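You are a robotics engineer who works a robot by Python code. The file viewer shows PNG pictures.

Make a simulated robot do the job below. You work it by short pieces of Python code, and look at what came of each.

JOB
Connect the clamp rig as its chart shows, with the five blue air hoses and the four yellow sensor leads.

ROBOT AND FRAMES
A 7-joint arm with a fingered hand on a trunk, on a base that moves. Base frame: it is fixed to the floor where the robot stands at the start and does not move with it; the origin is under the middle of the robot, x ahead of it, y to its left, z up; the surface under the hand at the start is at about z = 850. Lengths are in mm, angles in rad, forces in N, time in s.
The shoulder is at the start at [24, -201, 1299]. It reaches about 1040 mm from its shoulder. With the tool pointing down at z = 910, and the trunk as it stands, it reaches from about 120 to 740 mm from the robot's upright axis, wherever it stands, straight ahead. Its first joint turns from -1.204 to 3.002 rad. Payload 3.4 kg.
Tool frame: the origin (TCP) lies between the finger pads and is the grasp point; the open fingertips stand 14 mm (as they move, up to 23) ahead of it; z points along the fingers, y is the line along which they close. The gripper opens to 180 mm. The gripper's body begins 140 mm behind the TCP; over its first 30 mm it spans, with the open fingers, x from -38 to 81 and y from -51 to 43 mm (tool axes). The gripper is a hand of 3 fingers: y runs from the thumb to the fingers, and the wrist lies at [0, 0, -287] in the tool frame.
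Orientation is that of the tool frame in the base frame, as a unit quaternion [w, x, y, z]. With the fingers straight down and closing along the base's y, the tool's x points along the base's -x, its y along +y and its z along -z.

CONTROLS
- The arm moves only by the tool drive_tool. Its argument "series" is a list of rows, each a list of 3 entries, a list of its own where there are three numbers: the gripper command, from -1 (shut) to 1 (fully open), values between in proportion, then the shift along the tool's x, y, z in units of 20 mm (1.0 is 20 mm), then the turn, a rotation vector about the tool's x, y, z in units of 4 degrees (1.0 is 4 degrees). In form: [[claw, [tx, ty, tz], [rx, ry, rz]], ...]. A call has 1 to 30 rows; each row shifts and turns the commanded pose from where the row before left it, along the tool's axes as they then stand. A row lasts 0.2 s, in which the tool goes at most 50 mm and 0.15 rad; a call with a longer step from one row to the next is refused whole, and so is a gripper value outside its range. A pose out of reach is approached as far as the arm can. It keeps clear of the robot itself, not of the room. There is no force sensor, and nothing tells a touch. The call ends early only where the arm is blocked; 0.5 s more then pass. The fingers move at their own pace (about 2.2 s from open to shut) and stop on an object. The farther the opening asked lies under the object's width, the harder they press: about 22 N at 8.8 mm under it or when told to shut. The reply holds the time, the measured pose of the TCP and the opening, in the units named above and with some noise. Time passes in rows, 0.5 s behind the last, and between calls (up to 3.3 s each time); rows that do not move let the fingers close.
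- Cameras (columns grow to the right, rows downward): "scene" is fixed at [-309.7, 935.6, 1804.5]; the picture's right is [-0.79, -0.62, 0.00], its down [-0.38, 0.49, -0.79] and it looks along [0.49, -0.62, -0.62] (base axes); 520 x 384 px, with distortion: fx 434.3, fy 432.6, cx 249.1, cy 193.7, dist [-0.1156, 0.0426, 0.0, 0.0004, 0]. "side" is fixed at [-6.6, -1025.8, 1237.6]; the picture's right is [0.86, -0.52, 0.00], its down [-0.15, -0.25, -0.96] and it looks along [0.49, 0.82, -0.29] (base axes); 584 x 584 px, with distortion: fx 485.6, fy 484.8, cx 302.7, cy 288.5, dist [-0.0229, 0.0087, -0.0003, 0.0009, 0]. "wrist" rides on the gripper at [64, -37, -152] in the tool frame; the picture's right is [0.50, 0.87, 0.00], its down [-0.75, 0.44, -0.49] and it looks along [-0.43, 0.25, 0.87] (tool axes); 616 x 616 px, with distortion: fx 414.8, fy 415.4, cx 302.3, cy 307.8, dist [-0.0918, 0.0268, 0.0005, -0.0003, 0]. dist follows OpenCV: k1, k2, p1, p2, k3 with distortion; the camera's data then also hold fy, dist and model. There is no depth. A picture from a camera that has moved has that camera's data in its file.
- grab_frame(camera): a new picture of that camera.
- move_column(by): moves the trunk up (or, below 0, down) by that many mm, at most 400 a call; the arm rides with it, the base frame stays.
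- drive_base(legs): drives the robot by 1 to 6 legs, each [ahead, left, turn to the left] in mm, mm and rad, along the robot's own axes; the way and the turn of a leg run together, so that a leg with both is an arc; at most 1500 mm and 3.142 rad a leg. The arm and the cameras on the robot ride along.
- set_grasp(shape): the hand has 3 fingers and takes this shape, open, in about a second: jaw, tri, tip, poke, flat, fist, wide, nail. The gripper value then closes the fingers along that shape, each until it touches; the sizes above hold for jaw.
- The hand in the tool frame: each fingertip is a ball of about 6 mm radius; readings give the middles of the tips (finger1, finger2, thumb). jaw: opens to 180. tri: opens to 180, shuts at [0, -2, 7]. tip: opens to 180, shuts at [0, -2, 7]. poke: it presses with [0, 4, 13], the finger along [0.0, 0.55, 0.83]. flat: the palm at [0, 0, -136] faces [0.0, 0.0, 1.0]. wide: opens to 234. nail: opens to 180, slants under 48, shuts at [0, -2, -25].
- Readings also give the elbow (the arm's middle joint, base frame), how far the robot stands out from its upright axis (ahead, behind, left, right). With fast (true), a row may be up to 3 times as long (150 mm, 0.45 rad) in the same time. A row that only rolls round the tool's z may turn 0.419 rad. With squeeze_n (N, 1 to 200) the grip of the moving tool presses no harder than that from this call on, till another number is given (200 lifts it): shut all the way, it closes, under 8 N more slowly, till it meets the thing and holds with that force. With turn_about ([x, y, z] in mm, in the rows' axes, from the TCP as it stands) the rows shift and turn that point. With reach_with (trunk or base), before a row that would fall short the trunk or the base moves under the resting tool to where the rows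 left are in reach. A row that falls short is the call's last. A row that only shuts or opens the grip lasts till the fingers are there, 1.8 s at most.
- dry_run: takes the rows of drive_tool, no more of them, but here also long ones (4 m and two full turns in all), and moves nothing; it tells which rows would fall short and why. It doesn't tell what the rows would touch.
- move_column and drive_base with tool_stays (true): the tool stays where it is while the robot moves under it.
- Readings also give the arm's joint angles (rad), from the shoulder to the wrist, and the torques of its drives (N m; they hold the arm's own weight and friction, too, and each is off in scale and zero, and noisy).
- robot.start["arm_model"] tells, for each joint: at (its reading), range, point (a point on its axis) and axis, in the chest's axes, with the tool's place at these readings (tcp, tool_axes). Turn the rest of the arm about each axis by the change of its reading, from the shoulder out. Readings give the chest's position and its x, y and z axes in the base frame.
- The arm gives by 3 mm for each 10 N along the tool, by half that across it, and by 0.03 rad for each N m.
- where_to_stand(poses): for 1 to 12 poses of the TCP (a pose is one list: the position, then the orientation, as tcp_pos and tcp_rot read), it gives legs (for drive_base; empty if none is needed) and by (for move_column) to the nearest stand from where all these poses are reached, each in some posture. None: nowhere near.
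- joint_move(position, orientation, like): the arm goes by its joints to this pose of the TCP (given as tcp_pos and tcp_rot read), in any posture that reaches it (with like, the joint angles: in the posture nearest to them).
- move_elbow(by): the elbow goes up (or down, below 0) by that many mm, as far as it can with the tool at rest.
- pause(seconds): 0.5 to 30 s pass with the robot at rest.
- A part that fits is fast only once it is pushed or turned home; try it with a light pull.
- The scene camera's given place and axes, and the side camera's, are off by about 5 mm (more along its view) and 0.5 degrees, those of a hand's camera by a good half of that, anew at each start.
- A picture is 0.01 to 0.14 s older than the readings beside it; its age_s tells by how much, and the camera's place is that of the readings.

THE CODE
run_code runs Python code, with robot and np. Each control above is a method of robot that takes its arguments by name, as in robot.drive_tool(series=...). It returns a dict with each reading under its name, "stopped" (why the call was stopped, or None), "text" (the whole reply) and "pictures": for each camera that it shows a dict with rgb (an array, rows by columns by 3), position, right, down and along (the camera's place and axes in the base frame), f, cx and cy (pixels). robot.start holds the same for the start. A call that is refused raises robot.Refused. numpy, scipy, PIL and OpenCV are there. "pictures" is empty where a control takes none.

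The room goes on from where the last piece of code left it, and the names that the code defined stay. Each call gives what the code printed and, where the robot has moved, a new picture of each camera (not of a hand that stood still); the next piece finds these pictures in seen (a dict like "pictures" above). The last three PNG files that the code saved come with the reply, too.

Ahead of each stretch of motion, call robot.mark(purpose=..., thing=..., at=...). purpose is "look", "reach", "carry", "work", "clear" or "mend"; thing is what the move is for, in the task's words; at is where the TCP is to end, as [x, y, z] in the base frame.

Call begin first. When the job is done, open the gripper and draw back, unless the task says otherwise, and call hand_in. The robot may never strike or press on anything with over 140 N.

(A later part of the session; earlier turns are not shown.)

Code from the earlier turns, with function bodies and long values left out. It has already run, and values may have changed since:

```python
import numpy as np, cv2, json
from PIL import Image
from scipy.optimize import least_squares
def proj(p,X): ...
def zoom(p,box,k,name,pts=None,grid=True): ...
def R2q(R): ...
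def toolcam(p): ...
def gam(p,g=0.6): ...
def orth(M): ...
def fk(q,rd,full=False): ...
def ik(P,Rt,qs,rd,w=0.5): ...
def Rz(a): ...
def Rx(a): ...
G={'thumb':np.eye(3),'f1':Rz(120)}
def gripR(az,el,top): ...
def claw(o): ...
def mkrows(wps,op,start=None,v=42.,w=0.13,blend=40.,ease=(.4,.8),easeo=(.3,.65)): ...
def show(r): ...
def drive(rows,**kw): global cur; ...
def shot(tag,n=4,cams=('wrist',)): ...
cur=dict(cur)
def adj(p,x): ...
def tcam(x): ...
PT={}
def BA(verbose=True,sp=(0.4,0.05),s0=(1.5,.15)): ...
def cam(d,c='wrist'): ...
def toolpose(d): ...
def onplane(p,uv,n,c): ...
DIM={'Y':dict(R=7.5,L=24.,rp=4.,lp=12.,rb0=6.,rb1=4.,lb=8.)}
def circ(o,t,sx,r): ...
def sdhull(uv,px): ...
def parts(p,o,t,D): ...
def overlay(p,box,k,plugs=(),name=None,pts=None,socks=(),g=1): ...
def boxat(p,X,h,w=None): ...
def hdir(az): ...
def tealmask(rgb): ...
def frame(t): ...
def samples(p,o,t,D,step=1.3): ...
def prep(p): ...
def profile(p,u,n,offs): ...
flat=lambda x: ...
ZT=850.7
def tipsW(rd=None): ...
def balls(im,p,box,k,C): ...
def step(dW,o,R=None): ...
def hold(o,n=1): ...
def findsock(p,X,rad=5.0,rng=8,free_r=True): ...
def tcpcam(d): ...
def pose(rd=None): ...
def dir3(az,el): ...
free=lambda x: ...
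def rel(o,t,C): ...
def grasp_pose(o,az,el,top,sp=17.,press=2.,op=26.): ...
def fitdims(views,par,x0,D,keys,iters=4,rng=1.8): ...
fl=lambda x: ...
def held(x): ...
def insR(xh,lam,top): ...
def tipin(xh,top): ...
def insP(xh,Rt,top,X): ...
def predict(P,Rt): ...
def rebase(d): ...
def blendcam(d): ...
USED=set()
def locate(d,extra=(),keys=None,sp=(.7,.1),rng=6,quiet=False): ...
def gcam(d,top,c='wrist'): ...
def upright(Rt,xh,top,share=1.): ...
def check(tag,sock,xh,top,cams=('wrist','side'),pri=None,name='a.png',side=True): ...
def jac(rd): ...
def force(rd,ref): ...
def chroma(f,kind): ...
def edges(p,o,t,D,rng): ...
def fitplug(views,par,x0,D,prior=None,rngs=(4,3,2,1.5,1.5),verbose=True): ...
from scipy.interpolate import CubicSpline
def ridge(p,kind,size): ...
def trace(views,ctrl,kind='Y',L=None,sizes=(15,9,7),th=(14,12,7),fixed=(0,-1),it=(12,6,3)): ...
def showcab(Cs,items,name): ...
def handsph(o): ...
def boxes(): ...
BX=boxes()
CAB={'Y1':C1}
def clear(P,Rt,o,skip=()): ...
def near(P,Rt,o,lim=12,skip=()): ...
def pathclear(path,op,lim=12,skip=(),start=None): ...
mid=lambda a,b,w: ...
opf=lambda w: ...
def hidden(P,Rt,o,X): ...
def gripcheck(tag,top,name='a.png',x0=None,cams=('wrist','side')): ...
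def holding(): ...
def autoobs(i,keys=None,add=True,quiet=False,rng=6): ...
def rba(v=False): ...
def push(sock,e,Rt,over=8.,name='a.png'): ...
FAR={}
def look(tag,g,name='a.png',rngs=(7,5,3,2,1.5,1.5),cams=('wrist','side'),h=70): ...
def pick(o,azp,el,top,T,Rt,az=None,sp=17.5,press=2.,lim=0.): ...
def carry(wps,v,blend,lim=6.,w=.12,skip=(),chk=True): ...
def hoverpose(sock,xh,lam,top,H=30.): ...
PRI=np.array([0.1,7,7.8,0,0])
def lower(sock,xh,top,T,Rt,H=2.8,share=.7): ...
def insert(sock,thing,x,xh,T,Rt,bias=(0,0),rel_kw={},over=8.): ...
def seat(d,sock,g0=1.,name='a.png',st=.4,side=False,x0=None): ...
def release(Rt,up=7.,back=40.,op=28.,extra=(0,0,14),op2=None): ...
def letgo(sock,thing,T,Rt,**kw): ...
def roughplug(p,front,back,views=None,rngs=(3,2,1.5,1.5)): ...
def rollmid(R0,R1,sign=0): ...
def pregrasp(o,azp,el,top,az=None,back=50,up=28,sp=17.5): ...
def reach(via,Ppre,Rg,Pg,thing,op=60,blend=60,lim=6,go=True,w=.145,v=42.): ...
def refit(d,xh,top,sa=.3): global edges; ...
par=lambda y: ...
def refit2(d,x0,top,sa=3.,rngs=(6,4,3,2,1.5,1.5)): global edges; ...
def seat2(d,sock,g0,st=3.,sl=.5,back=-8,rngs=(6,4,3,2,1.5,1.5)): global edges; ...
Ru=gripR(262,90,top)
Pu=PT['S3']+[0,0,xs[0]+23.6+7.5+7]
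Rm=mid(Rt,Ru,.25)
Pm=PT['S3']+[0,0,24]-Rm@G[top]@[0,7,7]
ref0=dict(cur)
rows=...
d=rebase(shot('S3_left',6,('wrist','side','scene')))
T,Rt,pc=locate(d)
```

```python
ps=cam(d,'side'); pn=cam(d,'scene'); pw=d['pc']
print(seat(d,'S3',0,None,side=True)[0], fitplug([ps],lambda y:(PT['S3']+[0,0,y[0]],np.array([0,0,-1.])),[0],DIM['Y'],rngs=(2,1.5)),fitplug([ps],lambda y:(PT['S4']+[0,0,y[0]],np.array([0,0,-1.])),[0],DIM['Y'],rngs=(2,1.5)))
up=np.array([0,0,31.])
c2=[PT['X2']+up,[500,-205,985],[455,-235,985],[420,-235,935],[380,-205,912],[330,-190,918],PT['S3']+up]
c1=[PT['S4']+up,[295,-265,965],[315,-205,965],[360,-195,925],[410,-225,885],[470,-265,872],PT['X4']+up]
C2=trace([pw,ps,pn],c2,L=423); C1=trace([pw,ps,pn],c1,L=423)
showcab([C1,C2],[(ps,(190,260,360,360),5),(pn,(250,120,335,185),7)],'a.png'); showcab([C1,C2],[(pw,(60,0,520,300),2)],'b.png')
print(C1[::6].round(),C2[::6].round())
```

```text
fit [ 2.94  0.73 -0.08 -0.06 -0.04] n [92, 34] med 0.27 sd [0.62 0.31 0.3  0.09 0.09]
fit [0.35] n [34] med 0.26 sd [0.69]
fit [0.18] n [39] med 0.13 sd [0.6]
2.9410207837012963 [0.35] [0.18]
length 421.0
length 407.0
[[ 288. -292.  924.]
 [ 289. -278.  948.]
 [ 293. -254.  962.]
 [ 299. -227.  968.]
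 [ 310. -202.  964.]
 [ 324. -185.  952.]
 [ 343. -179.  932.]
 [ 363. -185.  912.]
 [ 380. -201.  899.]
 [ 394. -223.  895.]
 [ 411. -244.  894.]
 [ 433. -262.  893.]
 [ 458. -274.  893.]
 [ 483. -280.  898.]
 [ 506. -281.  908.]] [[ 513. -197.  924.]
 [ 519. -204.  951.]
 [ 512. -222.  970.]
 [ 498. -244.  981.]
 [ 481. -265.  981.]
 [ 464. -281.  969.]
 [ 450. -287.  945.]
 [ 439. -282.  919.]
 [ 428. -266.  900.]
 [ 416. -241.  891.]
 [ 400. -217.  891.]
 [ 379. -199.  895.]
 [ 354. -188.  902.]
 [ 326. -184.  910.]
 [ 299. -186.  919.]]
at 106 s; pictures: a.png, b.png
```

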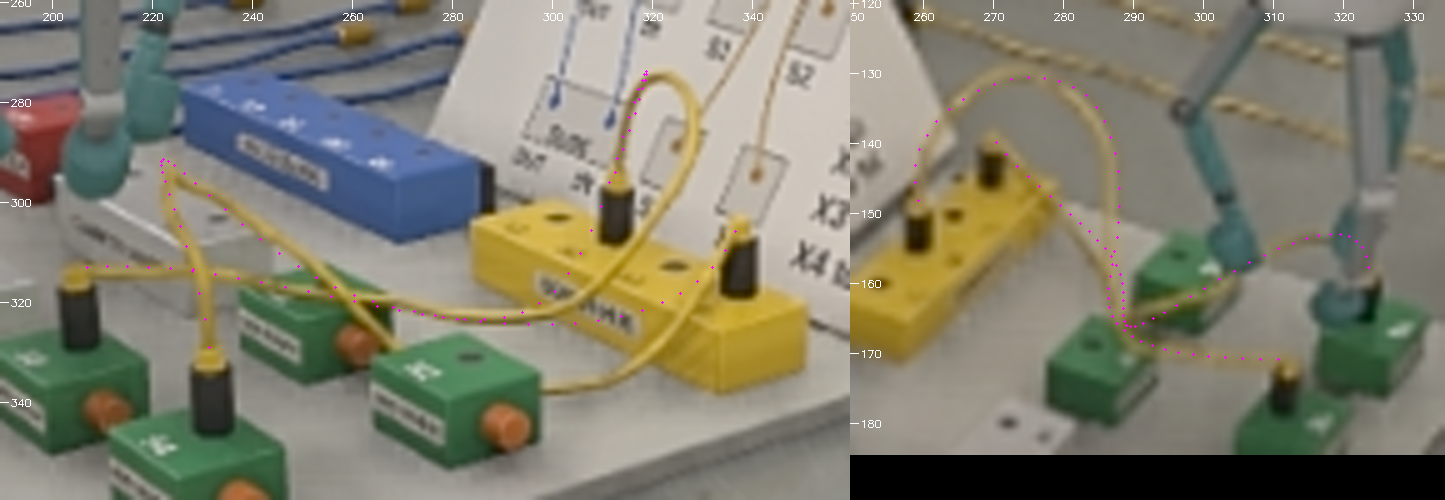

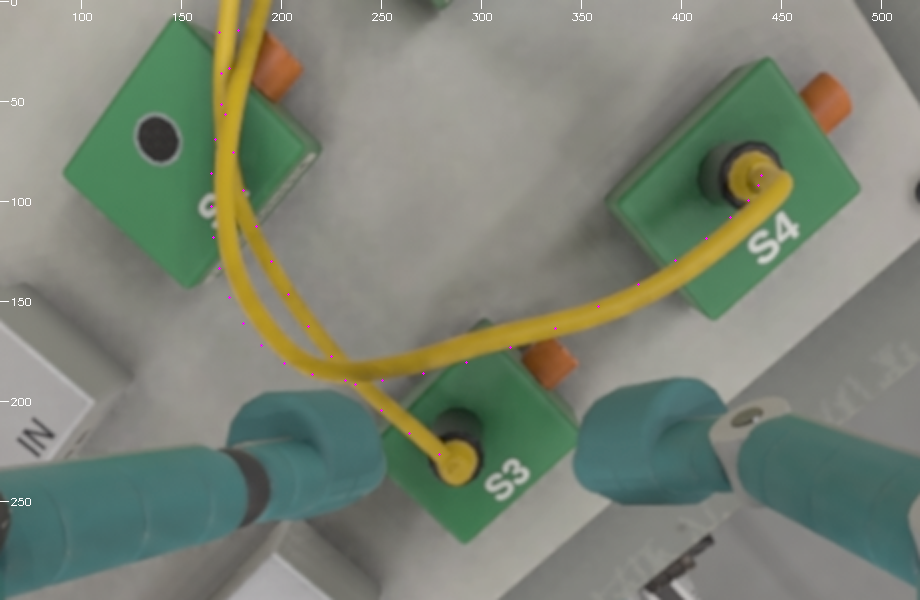

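```python
def trace2(VP,ctrl,L=None,fixed=(0,-1)):
    ctrl=np.array(ctrl,float); n=len(ctrl); fr=[i for i in range(n) if i not in [f%n for f in fixed]]; u=np.linspace(0,1,n); uu=np.linspace(0,1,120)
    def curve(x):
        c=ctrl.copy(); c[fr]=x.reshape(-1,3); return CubicSpline(u,c)(uu)
    def f(x):
        C=curve(x); out=[]
        for p,pts in VP:
            uv=proj(p,C); z=np.abs((C-p['position'])@p['along']); a,b=uv[:-1],uv[1:]; ab=b-a
            for q in np.array(pts,float):
                s=np.clip(((q-a)*ab).sum(1)/((ab**2).sum(1)+1e-9),0,1); e=a+s[:,None]*ab-q; j=np.argmin((e**2).sum(1)); out+=list(e[j]*z[j]/p['f'])
        sg=np.linalg.norm(np.diff(C,axis=0),axis=1)
        return np.r_[out,np.diff(C,2,axis=0).ravel()*2.5,(sg-sg.mean())*2,np.clip(ZT+2-C[:,2],0,None),[(sg.sum()-L)*.3] if L else []]
    r=least_squares(f,ctrl[fr].ravel(),loss='soft_l1',f_scale=3,max_nfev=60); C=curve(r.x); print('length',np.linalg.norm(np.diff(C,axis=0),axis=1).sum().round(),'cost',round(r.cost)); return C
C2=trace2([(ps,[(314,282),(321,274),(328,280),(327,294),(318,307),(305,319),(290,322),(270,321),(250,317),(230,314)]),(pn,[(261,139),(268,132),(275,130),(282,134),(286,142),(287,155),(288,164),(291,169),(300,171)]),(pw,[(260,212),(230,185),(200,143),(180,100),(171,50),(174,0)])],
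  [PT['X2']+up,[515,-210,975],[500,-265,990],[480,-290,950],[440,-265,905],[390,-205,897],[330,-186,910],PT['S3']+up],L=423)
C1=trace2([(ps,[(231,320),(226,305),(223,293),(236,300),(250,311),(268,328),(300,338),(312,335),(323,326),(333,312)]),(pn,[(317,154),(310,155),(300,161),(290,164),(284,156),(279,149),(274,143)]),(pw,[(440,105),(400,133),(350,157),(290,175),(235,186),(195,165),(175,120),(177,60),(192,0)])],
  [PT['S4']+up,[291,-260,962],[310,-202,964],[355,-183,920],[400,-222,880],[450,-270,868],[495,-290,890],PT['X4']+up],L=423)
showcab([C1,C2],[(ps,(190,260,360,360),5),(pn,(250,120,335,185),7)],'a.png')
print(C1[::8].round(),C2[::8].round()); CAB['Y1'],CAB['Y2']=C1,C2; print(CAB.keys(),BX)
```

```text
length 429.0 cost 31
length 423.0 cost 39
[[ 288. -292.  924.]
 [ 288. -280.  949.]
 [ 292. -255.  962.]
 [ 300. -225.  965.]
 [ 313. -200.  960.]
 [ 332. -187.  946.]
 [ 353. -187.  928.]
 [ 371. -197.  909.]
 [ 385. -213.  891.]
 [ 400. -233.  875.]
 [ 417. -254.  866.]
 [ 437. -271.  865.]
 [ 460. -282.  874.]
 [ 483. -287.  889.]
 [ 505. -284.  907.]] [[ 513. -197.  924.]
 [ 514. -203.  952.]
 [ 512. -224.  970.]
 [ 507. -252.  977.]
 [ 498. -278.  973.]
 [ 483. -295.  956.]
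 [ 465. -298.  934.]
 [ 447. -288.  915.]
 [ 431. -268.  901.]
 [ 416. -244.  894.]
 [ 398. -219.  893.]
 [ 378. -199.  896.]
 [ 354. -187.  901.]
 [ 327. -182.  909.]
 [ 300. -185.  917.]]
dict_keys(['Y1', 'Y2', 'Y3']) {'S1': (array([ 336.11, -248.61,  860.73]), array([ 378.11, -196.61,  892.73])), 'S1nub': (array([ 350.11, -261.61,  869.73]), array([ 364.11, -248.61,  883.73])), 'S2': (array([ 335.7 , -348.92,  860.74]), array([ 377.7 , -296.92,  892.74])), 'S2nub': (array([ 349.7 , -361.92,  869.74]), array([ 363.7 , -348.92,  883.74])), 'S3': (array([ 226.08, -248.78,  860.74]), array([ 268.08, -196.78,  892.74])), 'S3nub': (array([ 240.08, -261.78,  869.74]), array([ 254.08, -248.78,  883.74])), 'S4': (array([ 225.92, -348.92,  860.73]), array([ 267.92, -296.92,  892.73])), 'S4nub': (array([ 239.92, -361.92,  869.73]), array([ 253.92, -348.92,  883.73])), 'hub': (array([ 460.67, -360.8 ,  860.91]), array([ 502.63, -184.81,  892.9 ])), 'man': (array([ 459.37, -135.49,  861.36]), array([518.16,  80.04, 897.35])), 'cl': (array([ 336.58, -154.67,  860.82]), array([378.74, -30.29, 896.82])), 'sl': (array([ 226.63, -154.82,  860.81]), array([268.83, -30.51, 896.82])), 'air': (array([347.99,  21.2 , 861.32]), array([397.99,  75.2 , 903.32])), 'clrod': (array([344.74, -30.29, 866.82]), array([370.74,   9.71, 890.82])), 'slrod': (array([234.83, -30.51, 866.82]), array([260.83,   9.49, 890.82])), 'plate': (array([ 192.61, -383.84,  850.  ]), array([544.61, 121.16, 861.5 ]))}
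at 106 s; pictures: a.png
```

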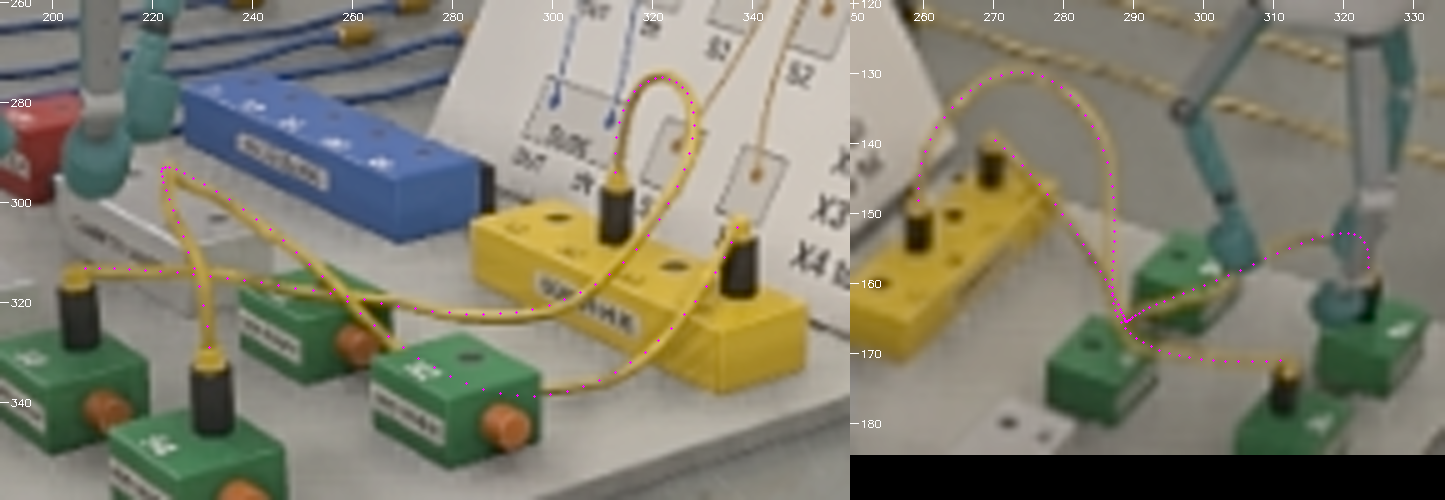

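```python
xh0=np.array([0,7,8,32,0.]); CAB.pop('Y3',None)
for s in ('S2','X3','S1','X1'):
    print(s)
    for lam in range(0,360,20):
        Ri=insR(xh0,lam,'f1'); P_=insP(xh0,Ri,'f1',PT[s]-[0,0,15]); n_=near(P_,Ri,20,14,skip=(s,'hub') if s[0]=='X' else (s,))
        W_=P_-287*Ri[:,2]; print('  ',lam,round(np.linalg.norm(W_-[24,-201,1299])),{k:v for k,v in n_.items()})
print(FAR)
```

```text
S2
   0 560 {'~Y2': (-9.8, 'f1p')}
   20 546 {'~Y2': (-6.8, 'f1d')}
   40 519 {'~Y2': (-5.0, 'f1d')}
   60 481 {'~Y2': (-3.5, 'f1d')}
   80 434 {'~Y2': (0.7, 'f1d')}
   100 383 {'~Y2': (7.2, 'f1m'), '~Y1': (9.1, 'f1m'), 'S1': (13.5, 'f1m')}
   120 332 {'~Y1': (1.0, 'f1p'), '~Y2': (13.9, 'f2d')}
   140 289 {'~Y1': (4.3, 'f1p')}
   160 265 {'~Y1': (-2.1, 'f1p')}
   180 268 {'~Y1': (0.1, 'f1p'), 'plugS4': (10.3, 'f1p')}
   200 297 {}
   220 342 {'S2nub': (13.3, 'f1d')}
   240 393 {'S2nub': (8.2, 'f1d')}
   260 444 {'S2nub': (7.1, 'f1d')}
   280 489 {'S2nub': (7.1, 'f1d'), '~Y2': (13.7, 'thd')}
   300 525 {'S2nub': (10.0, 'f1d'), '~Y2': (13.8, 'thd')}
   320 550 {}
   340 562 {'~Y2': (4.0, 'f1m')}
X3
   0 673 {'~Y2': (-1.6, 'thm'), 'plugX4': (0.4, 'f2d'), 'plugX2': (1.6, 'thd'), '~Y1': (2.7, 'f2d'), 'chart': (6.2, 'cam')}
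   20 663 {'~Y2': (-6.1, 'thm'), 'plugX2': (1.4, 'thd'), 'plugX4': (3.8, 'f2d'), '~Y1': (6.6, 'f2d'), 'chart': (12.0, 'f1p')}
   40 639 {'~Y2': (5.1, 'thm'), 'plugX2': (8.5, 'thd'), 'plugX4': (11.3, 'f2d')}
   60 602 {'plugX2': (9.7, 'f1d')}
   80 556 {'plugX2': (-2.9, 'f1d')}
   100 503 {'plugX2': (-11.1, 'f1d'), '~Y2': (13.4, 'f1d')}
   120 450 {'plugX2': (2.2, 'f1d')}
   140 403 {'~Y2': (13.2, 'f2m'), 'plugX2': (13.8, 'f2d')}
   160 372 {'~Y2': (0.9, 'f2m'), 'plugX2': (5.4, 'f2d'), 'plugX4': (8.3, 'thd'), '~Y1': (12.2, 'thd')}
   180 364 {'~Y2': (-7.2, 'f2m'), 'plugX2': (0.4, 'f2d'), 'plugX4': (1.6, 'thd'), '~Y1': (4.1, 'thd')}
   200 382 {'plugX4': (1.4, 'thd'), '~Y2': (3.6, 'f2m'), 'plugX2': (3.8, 'f2d'), '~Y1': (3.9, 'thd')}
   220 421 {'~Y2': (-4.3, 'f1m'), 'plugX4': (8.5, 'thd'), 'plugX2': (11.4, 'f2d'), '~Y1': (11.8, 'thd')}
   240 472 {'~Y1': (-1.5, 'f1d'), '~Y2': (6.0, 'f1m'), 'plugX4': (9.8, 'f1d')}
   260 526 {'~Y1': (-3.4, 'f1d'), 'plugX4': (-2.8, 'f1d')}
   280 576 {'plugX4': (-11.1, 'f1d'), '~Y1': (8.7, 'f1d')}
   300 619 {'~Y2': (0.5, 'f2m'), 'plugX4': (2.1, 'f1d')}
   320 650 {'~Y2': (-5.2, 'f2m'), 'chart': (2.9, 'cam'), 'plugX4': (13.8, 'f2d')}
   340 669 {'chart': (-3.4, 'cam'), 'plugX4': (5.4, 'f2d'), 'plugX2': (8.3, 'thd'), '~Y1': (8.5, 'f2d'), '~Y2': (10.2, 'f2m')}
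S1
   0 545 {'~Y1': (4.5, 'f2d'), '~Y2': (6.5, 'f2d')}
   20 540 {'~Y1': (8.9, 'f2d'), '~Y2': (8.9, 'f2d')}
   40 523 {'~Y2': (12.3, 'f2d'), '~Y1': (13.5, 'f2d')}
   60 493 {'~Y1': (12.6, 'thd'), '~Y2': (12.9, 'thd')}
   80 454 {'~Y1': (4.8, 'thd'), 'cl': (8.4, 'f1m'), '~Y2': (8.8, 'thd')}
   100 406 {'~Y1': (-4.7, 'thd'), '~Y2': (5.6, 'thd'), 'cl': (7.0, 'f1m')}
   120 355 {'~Y1': (-5.5, 'thd'), '~Y2': (4.1, 'thd'), 'cl': (9.8, 'f1m')}
   140 305 {'~Y1': (-2.6, 'thd'), '~Y2': (4.1, 'thd')}
   160 266 {'~Y1': (1.2, 'thd'), '~Y2': (5.0, 'thd')}
   180 248 {'~Y2': (-8.9, 'f1m'), '~Y1': (5.1, 'thd'), 'plugS3': (10.2, 'f1p')}
   200 258 {'~Y2': (-5.7, 'f1d'), '~Y1': (-1.8, 'f1p')}
   220 291 {'~Y2': (-5.7, 'f1d'), '~Y1': (2.5, 'f1d'), 'S1nub': (12.9, 'f1d')}
   240 339 {'~Y2': (-6.6, 'f1d'), '~Y1': (-3.1, 'f1d'), 'S1nub': (8.0, 'f1d')}
   260 390 {'~Y2': (-6.6, 'f1d'), '~Y1': (-6.5, 'f1d'), 'S1nub': (7.1, 'f1d')}
   280 440 {'~Y1': (-5.7, 'f2d'), '~Y2': (-5.0, 'f1d'), 'S1nub': (6.9, 'f1d'), 'S2': (13.3, 'f1m')}
   300 482 {'~Y1': (-4.9, 'f2d'), '~Y2': (1.8, 'f1d'), 'S1nub': (9.6, 'f1d')}
   320 515 {'~Y1': (-2.4, 'f2d'), '~Y2': (4.0, 'f2d')}
   340 536 {'~Y1': (1.1, 'f2d'), '~Y2': (4.8, 'f2d')}
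X1
   0 665 {'~Y2': (-6.1, 'f2m'), 'plugX2': (0.6, 'f2d'), 'chart': (6.1, 'cam')}
   20 661 {'~Y2': (3.4, 'f2m'), 'plugX2': (3.9, 'f2d'), 'chart': (11.9, 'f1p')}
   40 644 {'plugX2': (11.5, 'f2d')}
   60 613 {}
   80 571 {'man': (13.6, 'f1m')}
   100 521 {'man': (12.2, 'f1m')}
   120 467 {}
   140 416 {}
   160 376 {'plugX2': (8.6, 'thd'), '~Y2': (11.4, 'thd')}
   180 357 {'~Y2': (-0.7, 'thm'), 'plugX2': (1.8, 'thd')}
   200 363 {'~Y2': (-6.4, 'thm'), 'plugX2': (1.6, 'thd')}
   220 394 {'~Y2': (5.2, 'thm'), 'plugX2': (8.6, 'thd')}
   240 440 {'plugX2': (10.0, 'f1d')}
   260 493 {'plugX2': (-2.7, 'f1d'), '~Y2': (2.5, 'f1p')}
   280 546 {'plugX2': (-11.0, 'f1d'), '~Y2': (8.1, 'f1p')}
   300 593 {'plugX2': (2.2, 'f1d')}
   320 629 {'chart': (2.8, 'cam'), '~Y2': (12.8, 'f2m')}
   340 654 {'chart': (-3.4, 'cam'), '~Y2': (-1.4, 'f2m'), 'plugX2': (5.6, 'f2d')}
{'Y2': array([ 807.62, -417.69,    1.94]), 'Y3': array([ 733.37, -455.44,    9.45]), 'Y4': array([ 763.87, -545.59,    6.13])}
at 106 s; pictures: none, as the robot has not moved
```

```python
top='f1'; KIND='Y'
xn=roughplug(cam(d,'side'),(279,440),(297,433),views=[cam(d,'side')]); print(xn)
o=np.array([252.6,-535.4,858.2]); azp=189.
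Ppre,Rg,Pg=pregrasp(o,azp,33,top)
T,Rt=pose(); via=[(np.array([300,-330,1010.]),mid(Rt,Rg,.35)),(np.array([315,-470,965.]),mid(Rt,Rg,.85))]
ok=reach(via,Ppre,Rg,Pg,"near plug of the third yellow lead")
if ok: d,T,Rt,o,azp=look('Y3n_pre',[o[0],o[1],azp])
```

```text
fit [ 252.09 -535.82 -170.38] n [46] med 0.06 sd [0.53 0.7  2.62]
fit [ 252.09 -535.82 -170.39] n [46] med 0.06 sd [0.53 0.7  2.62]
[ 252.09 -535.82 -170.39]
13 rows {'~Y1': (8.5, 'thd', 0)}
at the plug {}
t 109.3 stopped None tcp [313.8, -524.7, 923.2] [-0.47, -0.293, 0.828, 0.09] open 59.1 tips [[31.7, 18.1, 8.7], [-31.5, 18.4, 7.0], [1.1, -35.7, 8.1]]
   q [1.508, 1.012, -2.131, 1.073, -1.435, 1.997, 0.894] tq [18.5, 1.64, 6.28, -0.36, 0.39, 0.56, 0.24] elbow [249.4, -511.4, 1269.4] chest [7.6, -7.0, 1306.8]
fit [ 253.23 -535.97  189.15] n [125] med 0.17 sd [0.14 0.16 0.46]
at 109 s; pictures: scene, wrist, side, a.png
```

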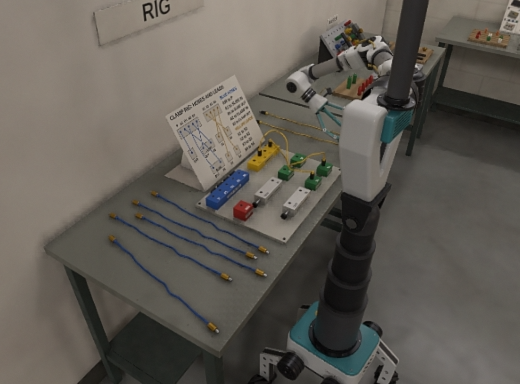

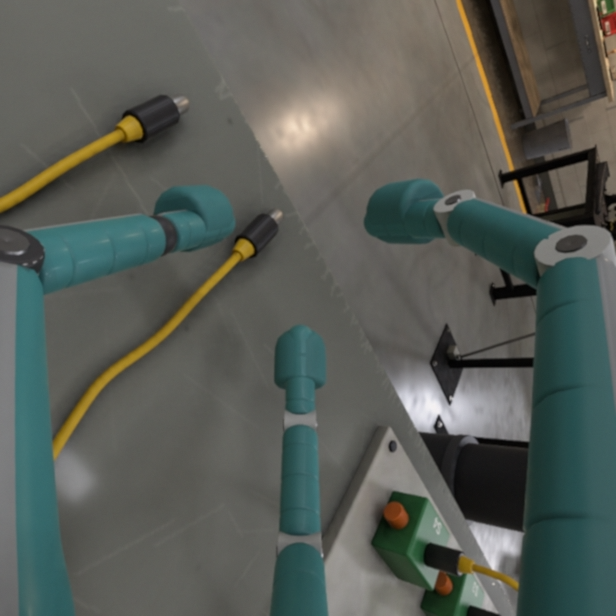

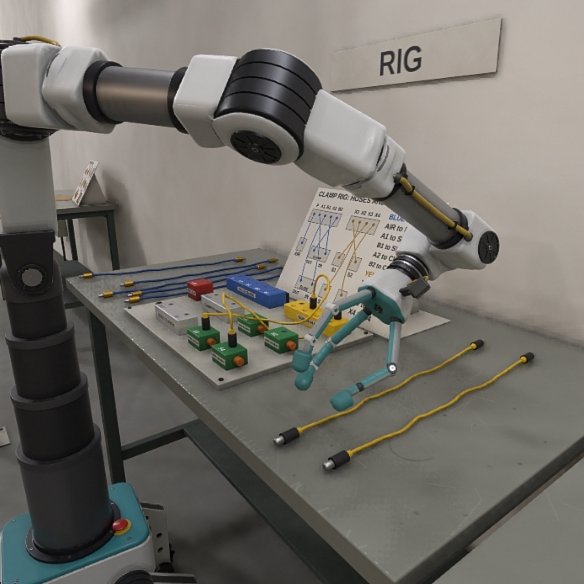

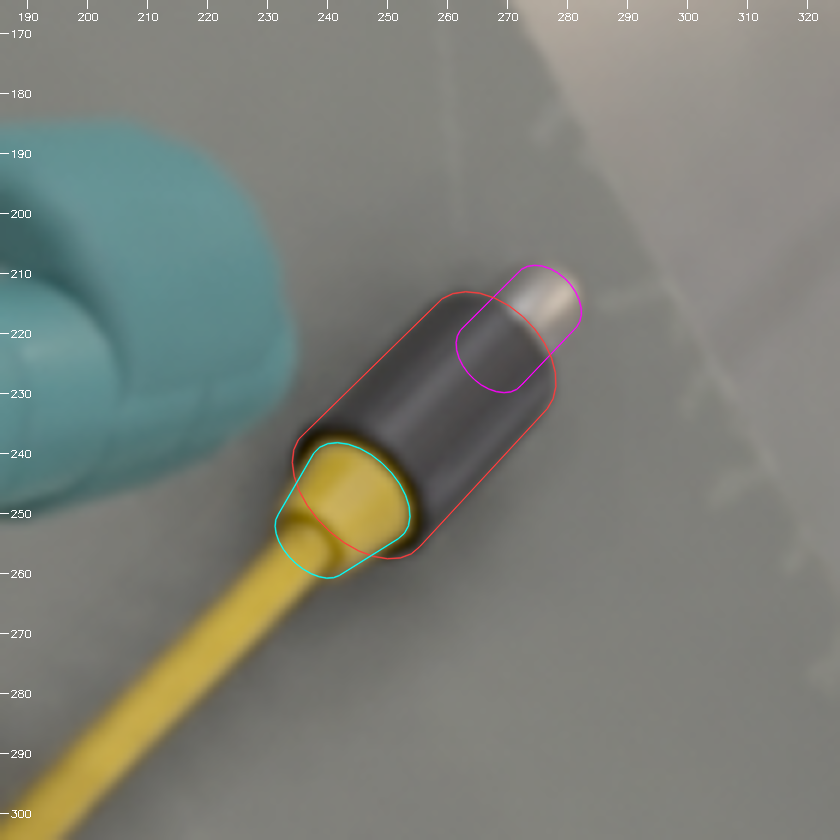

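```python
NEAR={'Y4':roughplug(d['pc'],(176,108),(131,124))}; print(NEAR)
r_=pick(o,azp,33,top,T,Rt)
if r_: Pg,Rg=r_; d,xh=gripcheck('Y3n_closed',top); print(cur['opening'])
```

```text
fit [ 278.24 -611.99 -172.61] n [101] med 0.12 sd [0.18 0.13 0.42]
{'Y4': array([ 278.24, -611.99, -172.61])}
grasp [ 272.29 -532.9   866.48] {}
t 112.4 stopped None tcp [270.7, -535.5, 866.0] [-0.47, -0.293, 0.828, 0.085] open 21.0 tips [[7.0, 4.0, 3.9], [-10.7, 8.8, 5.0], [0.2, -11.1, 5.0]]
   q [1.403, 1.056, -2.122, 1.112, -1.457, 1.887, 0.915] tq [15.51, 2.68, 6.19, -0.65, 0.45, -0.81, 0.06] elbow [231.0, -521.9, 1243.2] chest [6.4, -6.9, 1301.0]
tips [870.18 858.67 858.35] [[-0.04 -8.06  3.9 ]
 [12.97  4.87  5.  ]
 [-9.71  5.38  5.  ]]
fit [ 0.3   6.27  7.61 19.65 -9.09] n [71] med 0.20 sd [0.27 0.22 0.67 1.16 1.13]
   s -15.6 side -1.1 up 14.7 dist 14.7
   s -21.0 side -12.3 up 1.1 dist 12.4
   s -17.5 side 10.0 up 2.6 dist 10.4
tip [-4.28 -3.36 34.57]
21.0
at 112 s; pictures: scene, wrist, side, a.png
```

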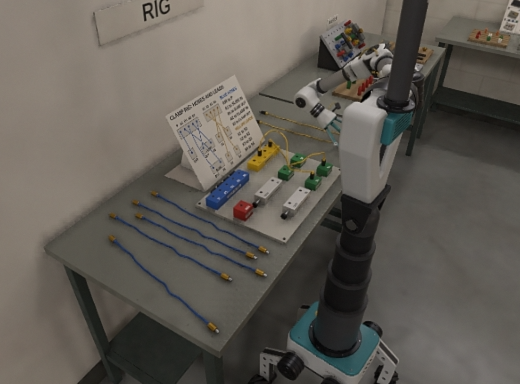

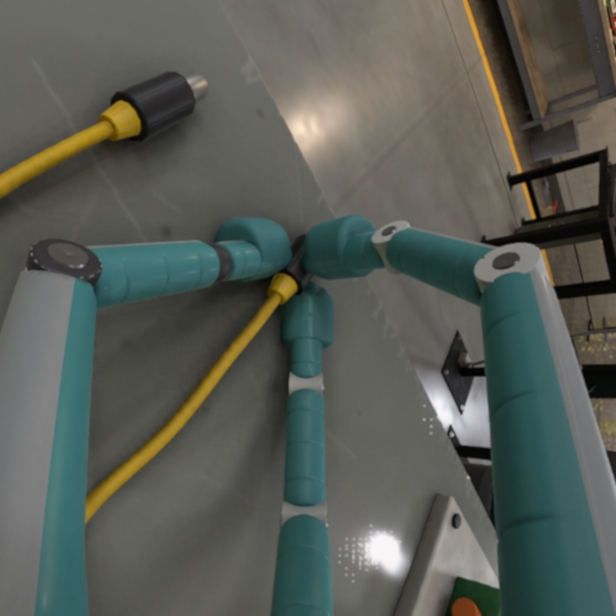

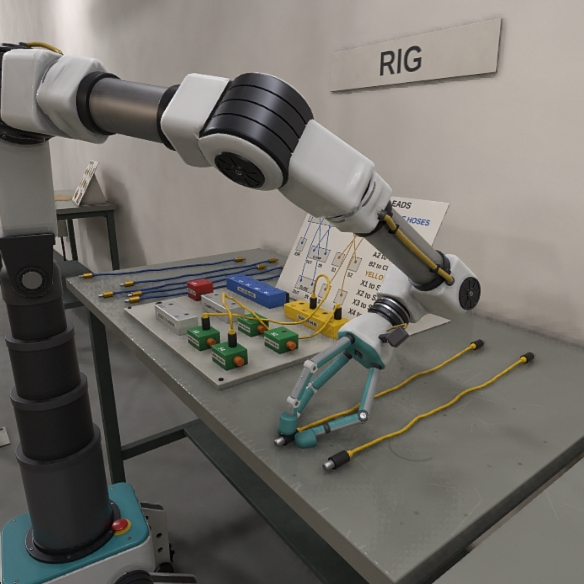

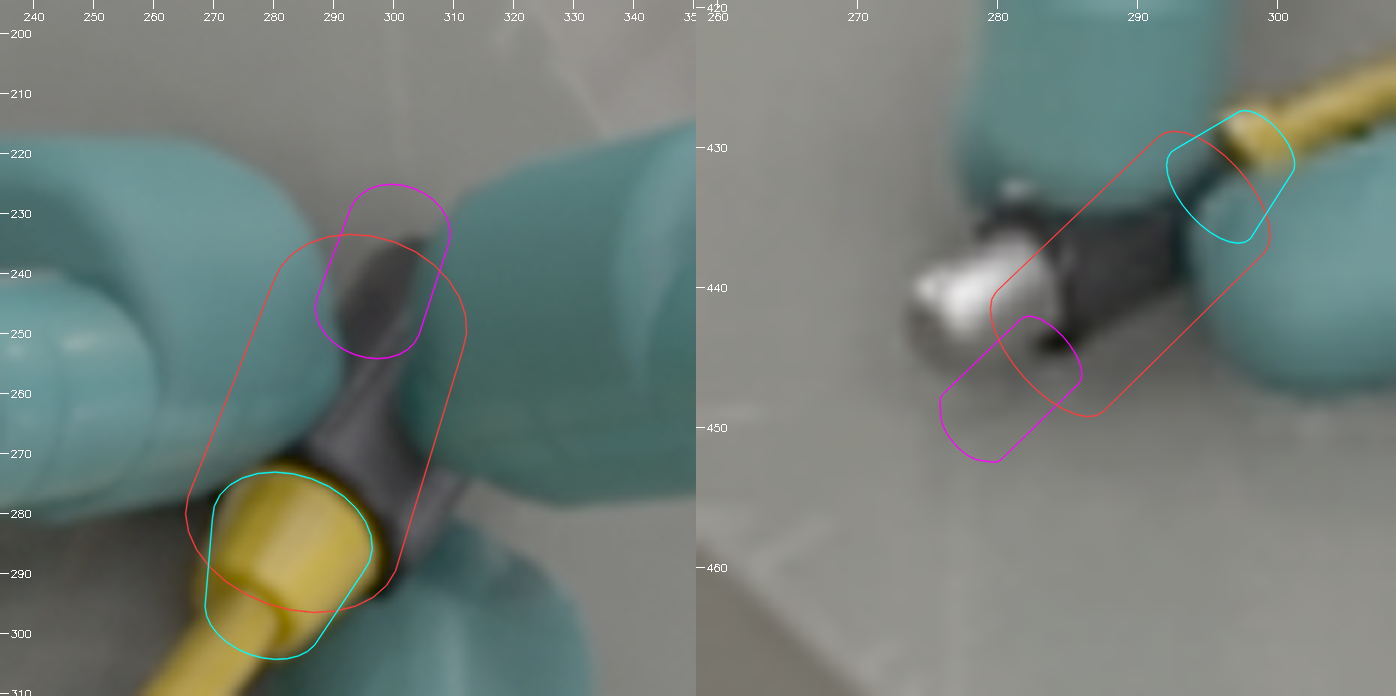

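```python
def gfit(d,top,x0,side=False,sx=1.,sa=4.,rngs=(3,2,1.5,1.5),name='a.png'):
    gw=gcam(d,top); gs=gcam(d,top,'side'); x0=np.array(x0,float)
    x=fitplug([gw,gs] if side else [gw],held,x0,DIM[KIND],prior=lambda y:np.r_[(y[0]-x0[0])/sx,(y[2]-x0[2])/1.,(y[3:]-x0[3:])/sa],rngs=rngs); o,t=held(x)
    rel(o,t,np.array(d['rd']['fingertips'])@G[top]); print('tip',o+12*t)
    Image.fromarray(np.hstack([overlay(gw,(235,195,351,311),6,[(o,t,DIM[KIND])],g=.6),overlay(gs,boxat(gs,o,25),14,[(o,t,DIM[KIND])],g=.6)[:696]])).save(name); return x
xh=gfit(d,top,[1.3,6.5,7,32,0],side=True)
```

```text
fit [ 1.02  4.    6.44 32.88 -3.01] n [68, 17] med 0.13 sd [0.22 0.18 0.58 1.16 0.56]
   s -12.5 side -0.5 up 11.5 dist 11.5
   s -19.3 side -11.8 up -1.3 dist 11.8
   s -18.4 side 10.8 up 0.9 dist 10.8
tip [ -0.5  -11.72  30.76]
at 112 s; pictures: a.png
```

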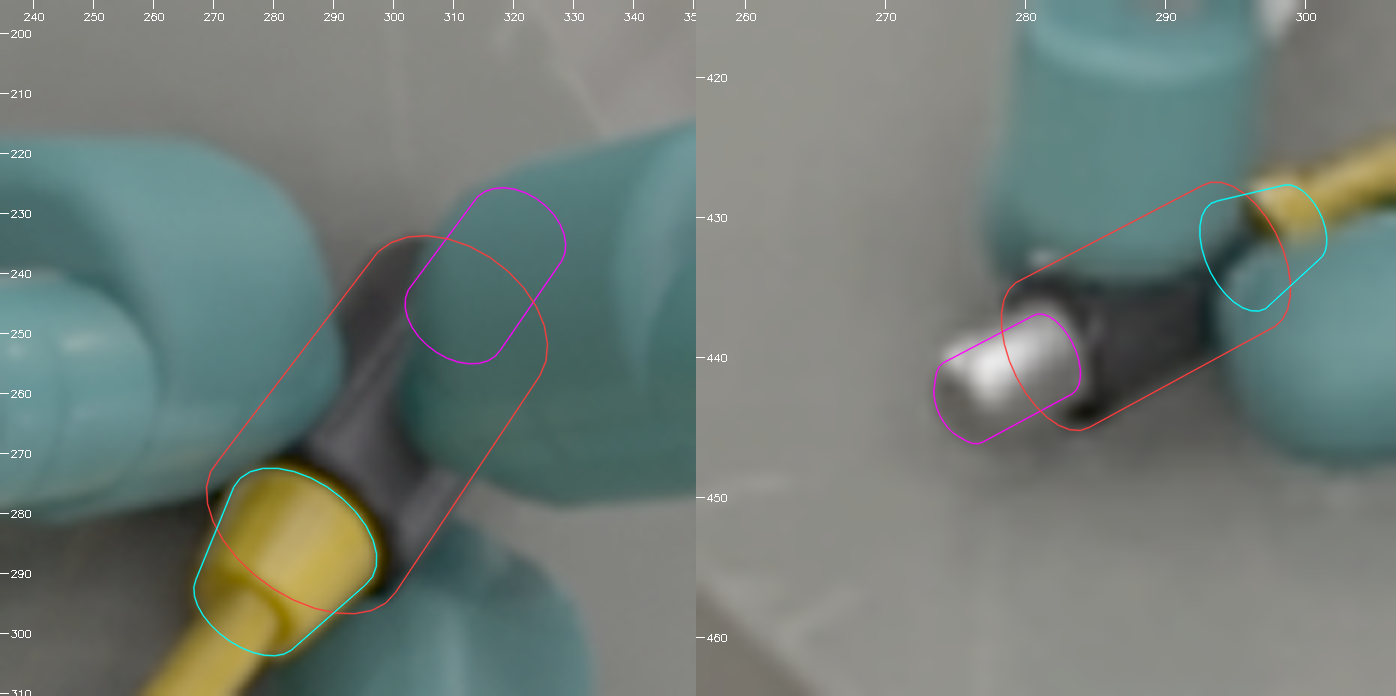

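```python
xh=np.array([.3,5.,7.2,32,-1.5]); lam=230
Ph,Ri=hoverpose('S2',xh,lam,top); T,Rt=pose()
robot.mark(purpose="carry",thing="near plug of the third yellow lead to S2",at=Ph.tolist())
ok=carry([(T+[4,2,30],Rt),(np.array([325,-440,965.]),mid(Rt,Ri,.45)),(np.array([385,-310,975.]),mid(Rt,Ri,.93)),(Ph,Ri)],v=[22,42,42,20],blend=[20,60,25])
if ok:
    d,T,Rt,x=check('S2_hover','S2',xh,top,pri=PRI); print(cur['opening'])
```

```text
at depth {'S2': (-4.1, 'f1d'), 'S2nub': (9.5, 'f1d')}
19 rows {}
t 114.0 stopped None tcp [279.4, -529.1, 895.6] [-0.453, -0.307, 0.833, 0.083] open 20.1 tips [[4.9, 2.9, 3.5], [-10.7, 6.9, 5.9], [-0.6, -11.6, 4.9]]
   q [1.482, 1.112, -2.098, 1.218, -1.482, 1.925, 0.941] tq [16.37, 1.93, 6.81, -0.41, 0.53, 0.61, 0.08] elbow [217.3, -534.8, 1263.7] chest [6.9, -7.8, 1301.8]
held 21.1 95
t 117.8 stopped None tcp [390.3, -286.1, 954.3] [0.272, -0.616, 0.737, 0.062] open 20.4 tips [[6.0, 2.8, 4.3], [-11.1, 6.9, 4.7], [-0.6, -11.6, 4.9]]
   q [1.6, 1.707, -1.911, 2.149, -1.433, 0.812, 0.478] tq [5.68, 0.87, 8.51, 2.75, 0.89, -0.55, 0.07] elbow [3.3, -586.1, 1281.9] chest [5.1, -8.1, 1293.3]
locate ['X3', 'S2', 'SIN', 'SOUT', 'B1'] shift [ 0.5  -0.77  0.09] turn [-0.02 -0.06 -0.05] res [[0.1, -0.1], [-0.1, -0.0], [0.1, 0.0], [0.0, -0.1], [-0.1, 0.3]]
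fit [ 0.36  5.79  7.75 27.8  -1.24] n [70] med 0.17 sd [0.23 0.2  0.64 0.97 0.47]
tip g [-0.27 -7.73 33.4 ] tip - S2 [ 0.55  3.03 30.05] axis [2.63 3.82]
20.4
at 118 s; pictures: scene, wrist, side, a.png
```

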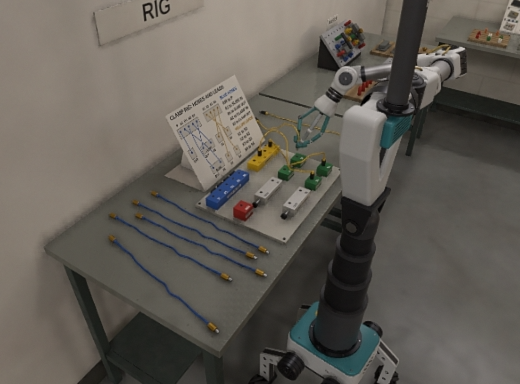

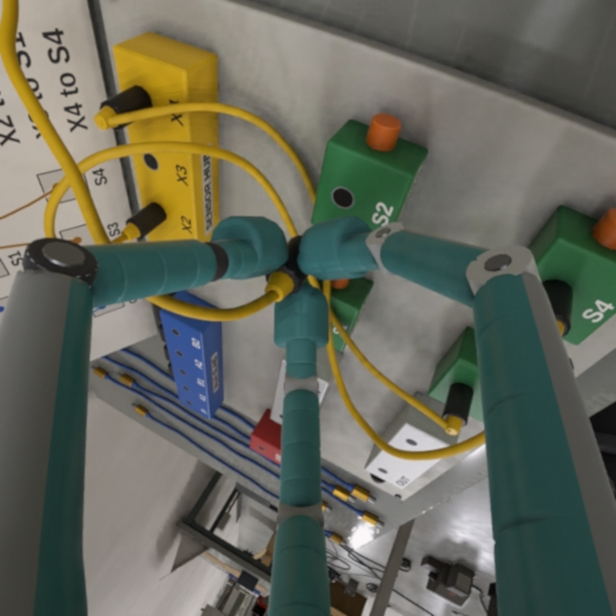

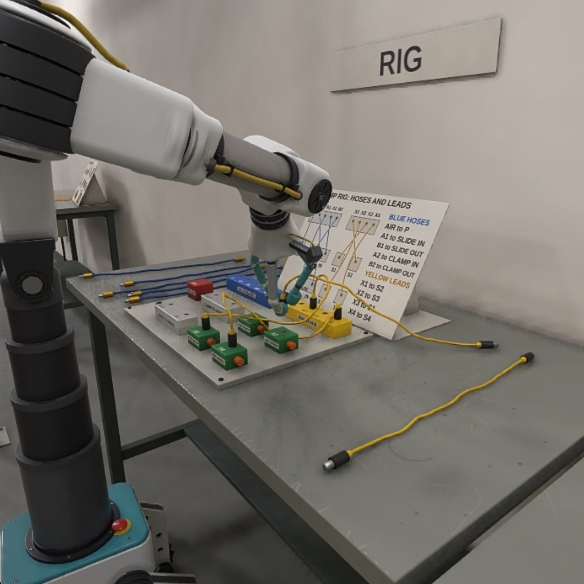

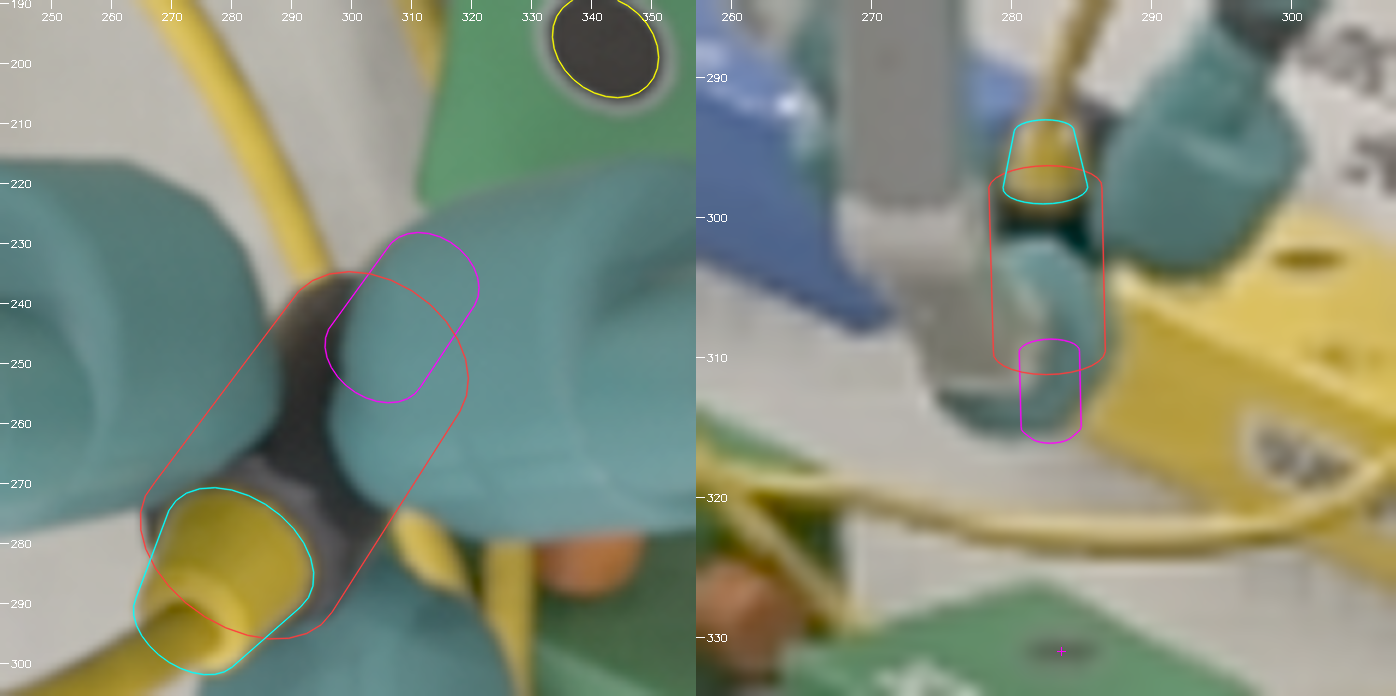

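```python
xh=x.copy(); robot.mark(purpose="carry",thing="near plug of the third yellow lead to S2",at=insP(xh,Rt,top,PT['S2']+[0,0,2.8]).tolist())
lower('S2',xh,top,T,Rt,share=.8); d,T,Rt,x=check('S2_near','S2',xh,top,pri=PRI); print(cur['opening'])
```

```text
t 119.2 stopped None tcp [392.1, -288.3, 928.5] [0.24, -0.623, 0.743, 0.052] open 20.7 tips [[6.0, 2.8, 4.3], [-11.1, 6.9, 4.7], [-0.6, -11.6, 4.9]]
   q [1.557, 1.637, -1.925, 2.124, -1.527, 0.801, 0.56] tq [7.44, 0.81, 9.05, 3.6, 0.74, -0.39, 0.14] elbow [28.5, -586.8, 1287.6] chest [4.8, -7.3, 1297.8]
locate ['CIN', 'COUT', 'SIN', 'B1', 'A2'] shift [ 0.06  0.05 -0.1 ] turn [-0.03 -0.05 -0.07] res [[0.2, -0.1], [-0.1, -0.1], [-0.0, -0.0], [-0.2, 0.5], [0.1, -0.1]]
fit [ 0.49  5.63  7.63 28.23 -0.5 ] n [65] med 0.19 sd [0.24 0.25 0.65 1.33 0.57]
tip g [ 0.23 -8.08 33.18] tip - S2 [-0.83 -0.47  2.8 ] axis [-0.32  0.54]
20.7
at 119 s; pictures: scene, wrist, side, a.png
```

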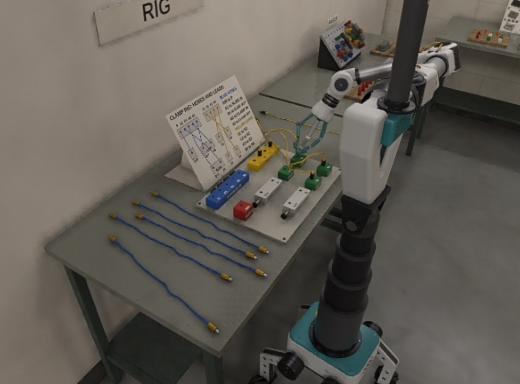

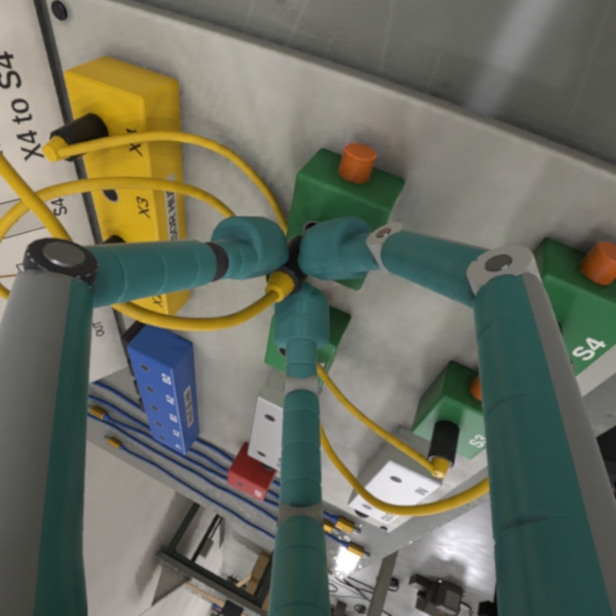

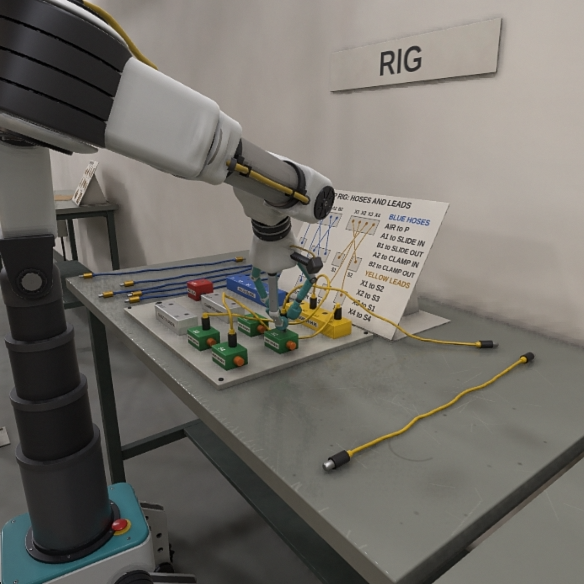

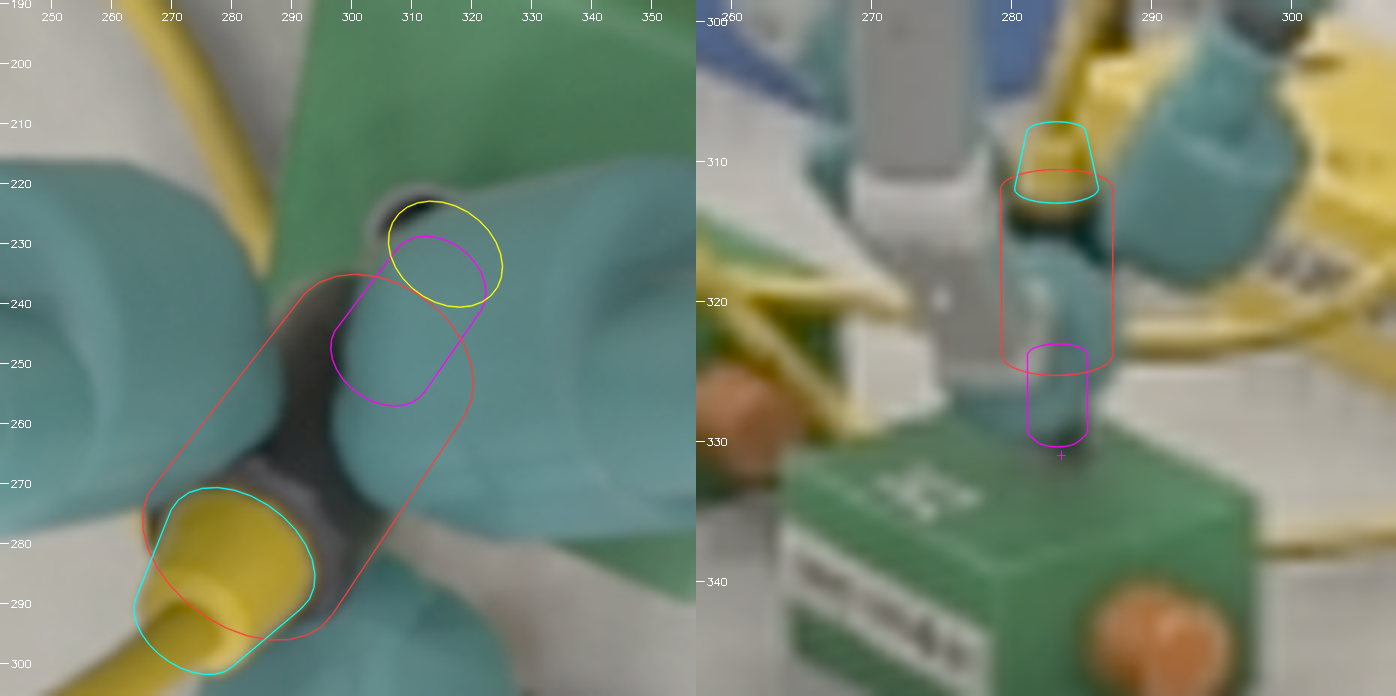

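```python
def push(sock,e,Rt,over=8.,name='a.png',drift=.8):
    ref=dict(cur); tot=e[2]+12+over; op2=13 if cur['opening']>17.4 else 9.5 if cur['opening']>14 else 6.5
    ln=-Rt[:,2]*[1,1,0]; ln=ln/np.linalg.norm(ln)*drift
    rows=[step([-e[0],-e[1],-max(0,e[2]-1.5)*.5],13,Rt)]; rest=tot-max(0,e[2]-1.5)*.5
    for w,dv,o_ in zip((.08,.14,.2,.22,.21,.15),(0,0,.15,.35,.3,.2),(13,13,13,op2,op2,op2)): rows.append(step(ln*dv+[0,0,-rest*w],o_,Rt))
    drive(rows); F=force(cur,ref); d=rebase(shot(sock+'_home',4,('wrist','side'))); T,Rt2,pc=locate(d); xs=seat(d,sock,0.5,name); print('F',F,'gap %.2f'%xs[0],'tips',(T+np.array(cur['fingertips'])@Rt2.T-PT[sock])[:,2]); push.ref=ref; push.op=op2
    return d,T,Rt2,xs,F
def release(Rt,up=7.,back=40.,op=28.,extra=(0,0,14),op2=None):
    b=-Rt[:,2]*back+np.array(extra); op2=op2 or op+12; o_=push.op
    return [step([0,0,up*.6],o_,Rt),step([0,0,up*.4],o_,Rt),step([0,0,2.],23,Rt),step(b*.06+[0,0,3],op,Rt),step(b*.3,op,Rt),step(b*.4,op,Rt),step(b*.24,op2,Rt)]
def insert(sock,thing,x,xh,T,Rt,bias=(0,0),rel_kw={},over=8.,go=True):
    xm=(x+xh)/2; e=T+Rt@tipin(xm,top)-PT[sock]; e[:2]+=bias; print('off',e)
    robot.mark(purpose="work",thing="push the %s into %s"%(thing,sock),at=(T-e-[0,0,12]).tolist())
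    d,T,Rt,xs,F=push(sock,e,Rt,over=over); insert.last=(d,T,Rt,xs,F)
    if go and abs(xs[0])<1.0 and fitplug.n[0]>35 and fitplug.med<.45 and F[2]>8: return letgo(sock,thing,T,Rt,**rel_kw)
    print('STILL HOLDING'); return None
r_=insert('S2',"third yellow lead's plug",x,xh,T,Rt,bias=(-.4,0))
```

```text
off [-0.91 -0.47  2.78]
t 121.2 stopped None tcp [393.3, -287.7, 912.9] [0.243, -0.623, 0.742, 0.051] open 20.8 tips [[5.6, 2.2, 2.7], [-10.9, 6.8, 4.9], [-0.6, -11.6, 4.9]]
   q [1.522, 1.62, -1.944, 2.103, -1.541, 0.745, 0.548] tq [2.92, 1.17, 4.18, 1.68, -0.59, 0.7, 0.11] elbow [33.9, -584.6, 1289.1] chest [4.0, -8.3, 1298.9]
locate ['S1', 'CIN', 'COUT', 'SIN'] shift [-1.02 -0.17 -0.51] turn [ 0.03 -0.01  0.06] res [[0.3, 0.1], [-0.1, 0.0], [-0.2, -0.1], [0.0, -0.0]]
fit [-0.13 -0.45  0.1   0.05 -0.  ] n [60] med 0.21 sd [0.22 0.24 0.38 0.09 0.1 ]
F [-1.5  -0.62 13.3 ] gap -0.13 tips [13.61 17.64 17.44]
t 123.2 stopped None tcp [381.3, -303.2, 965.6] [0.24, -0.622, 0.743, 0.052] open 40.1 tips [[22.5, 13.4, 7.3], [-22.3, 12.7, 7.4], [0.3, -25.4, 6.8]]
   q [1.564, 1.721, -1.827, 2.155, -1.459, 0.908, 0.508] tq [6.03, 1.35, 8.79, 2.29, 0.9, -0.37, 0.09] elbow [-4.1, -585.4, 1293.2] chest [4.7, -7.0, 1298.2]
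locate ['X3', 'CIN', 'COUT', 'SOUT', 'P', 'A1', 'B1'] shift [ 0.18  0.12 -0.18] turn [-0.01 -0.09 -0.09] res [[0.1, 0.1], [0.0, -0.1], [0.0, -0.1], [0.1, -0.1], [-0.0, -0.1], [-0.1, 0.2], [-0.2, 0.2]]
fit [-0.35 -0.49  0.05  0.06 -0.02] n [124] med 0.19 sd [0.23 0.25 0.34 0.07 0.1 ]
gap after letting go -0.35
at 123 s; pictures: scene, wrist, side, a.png, b.png
```

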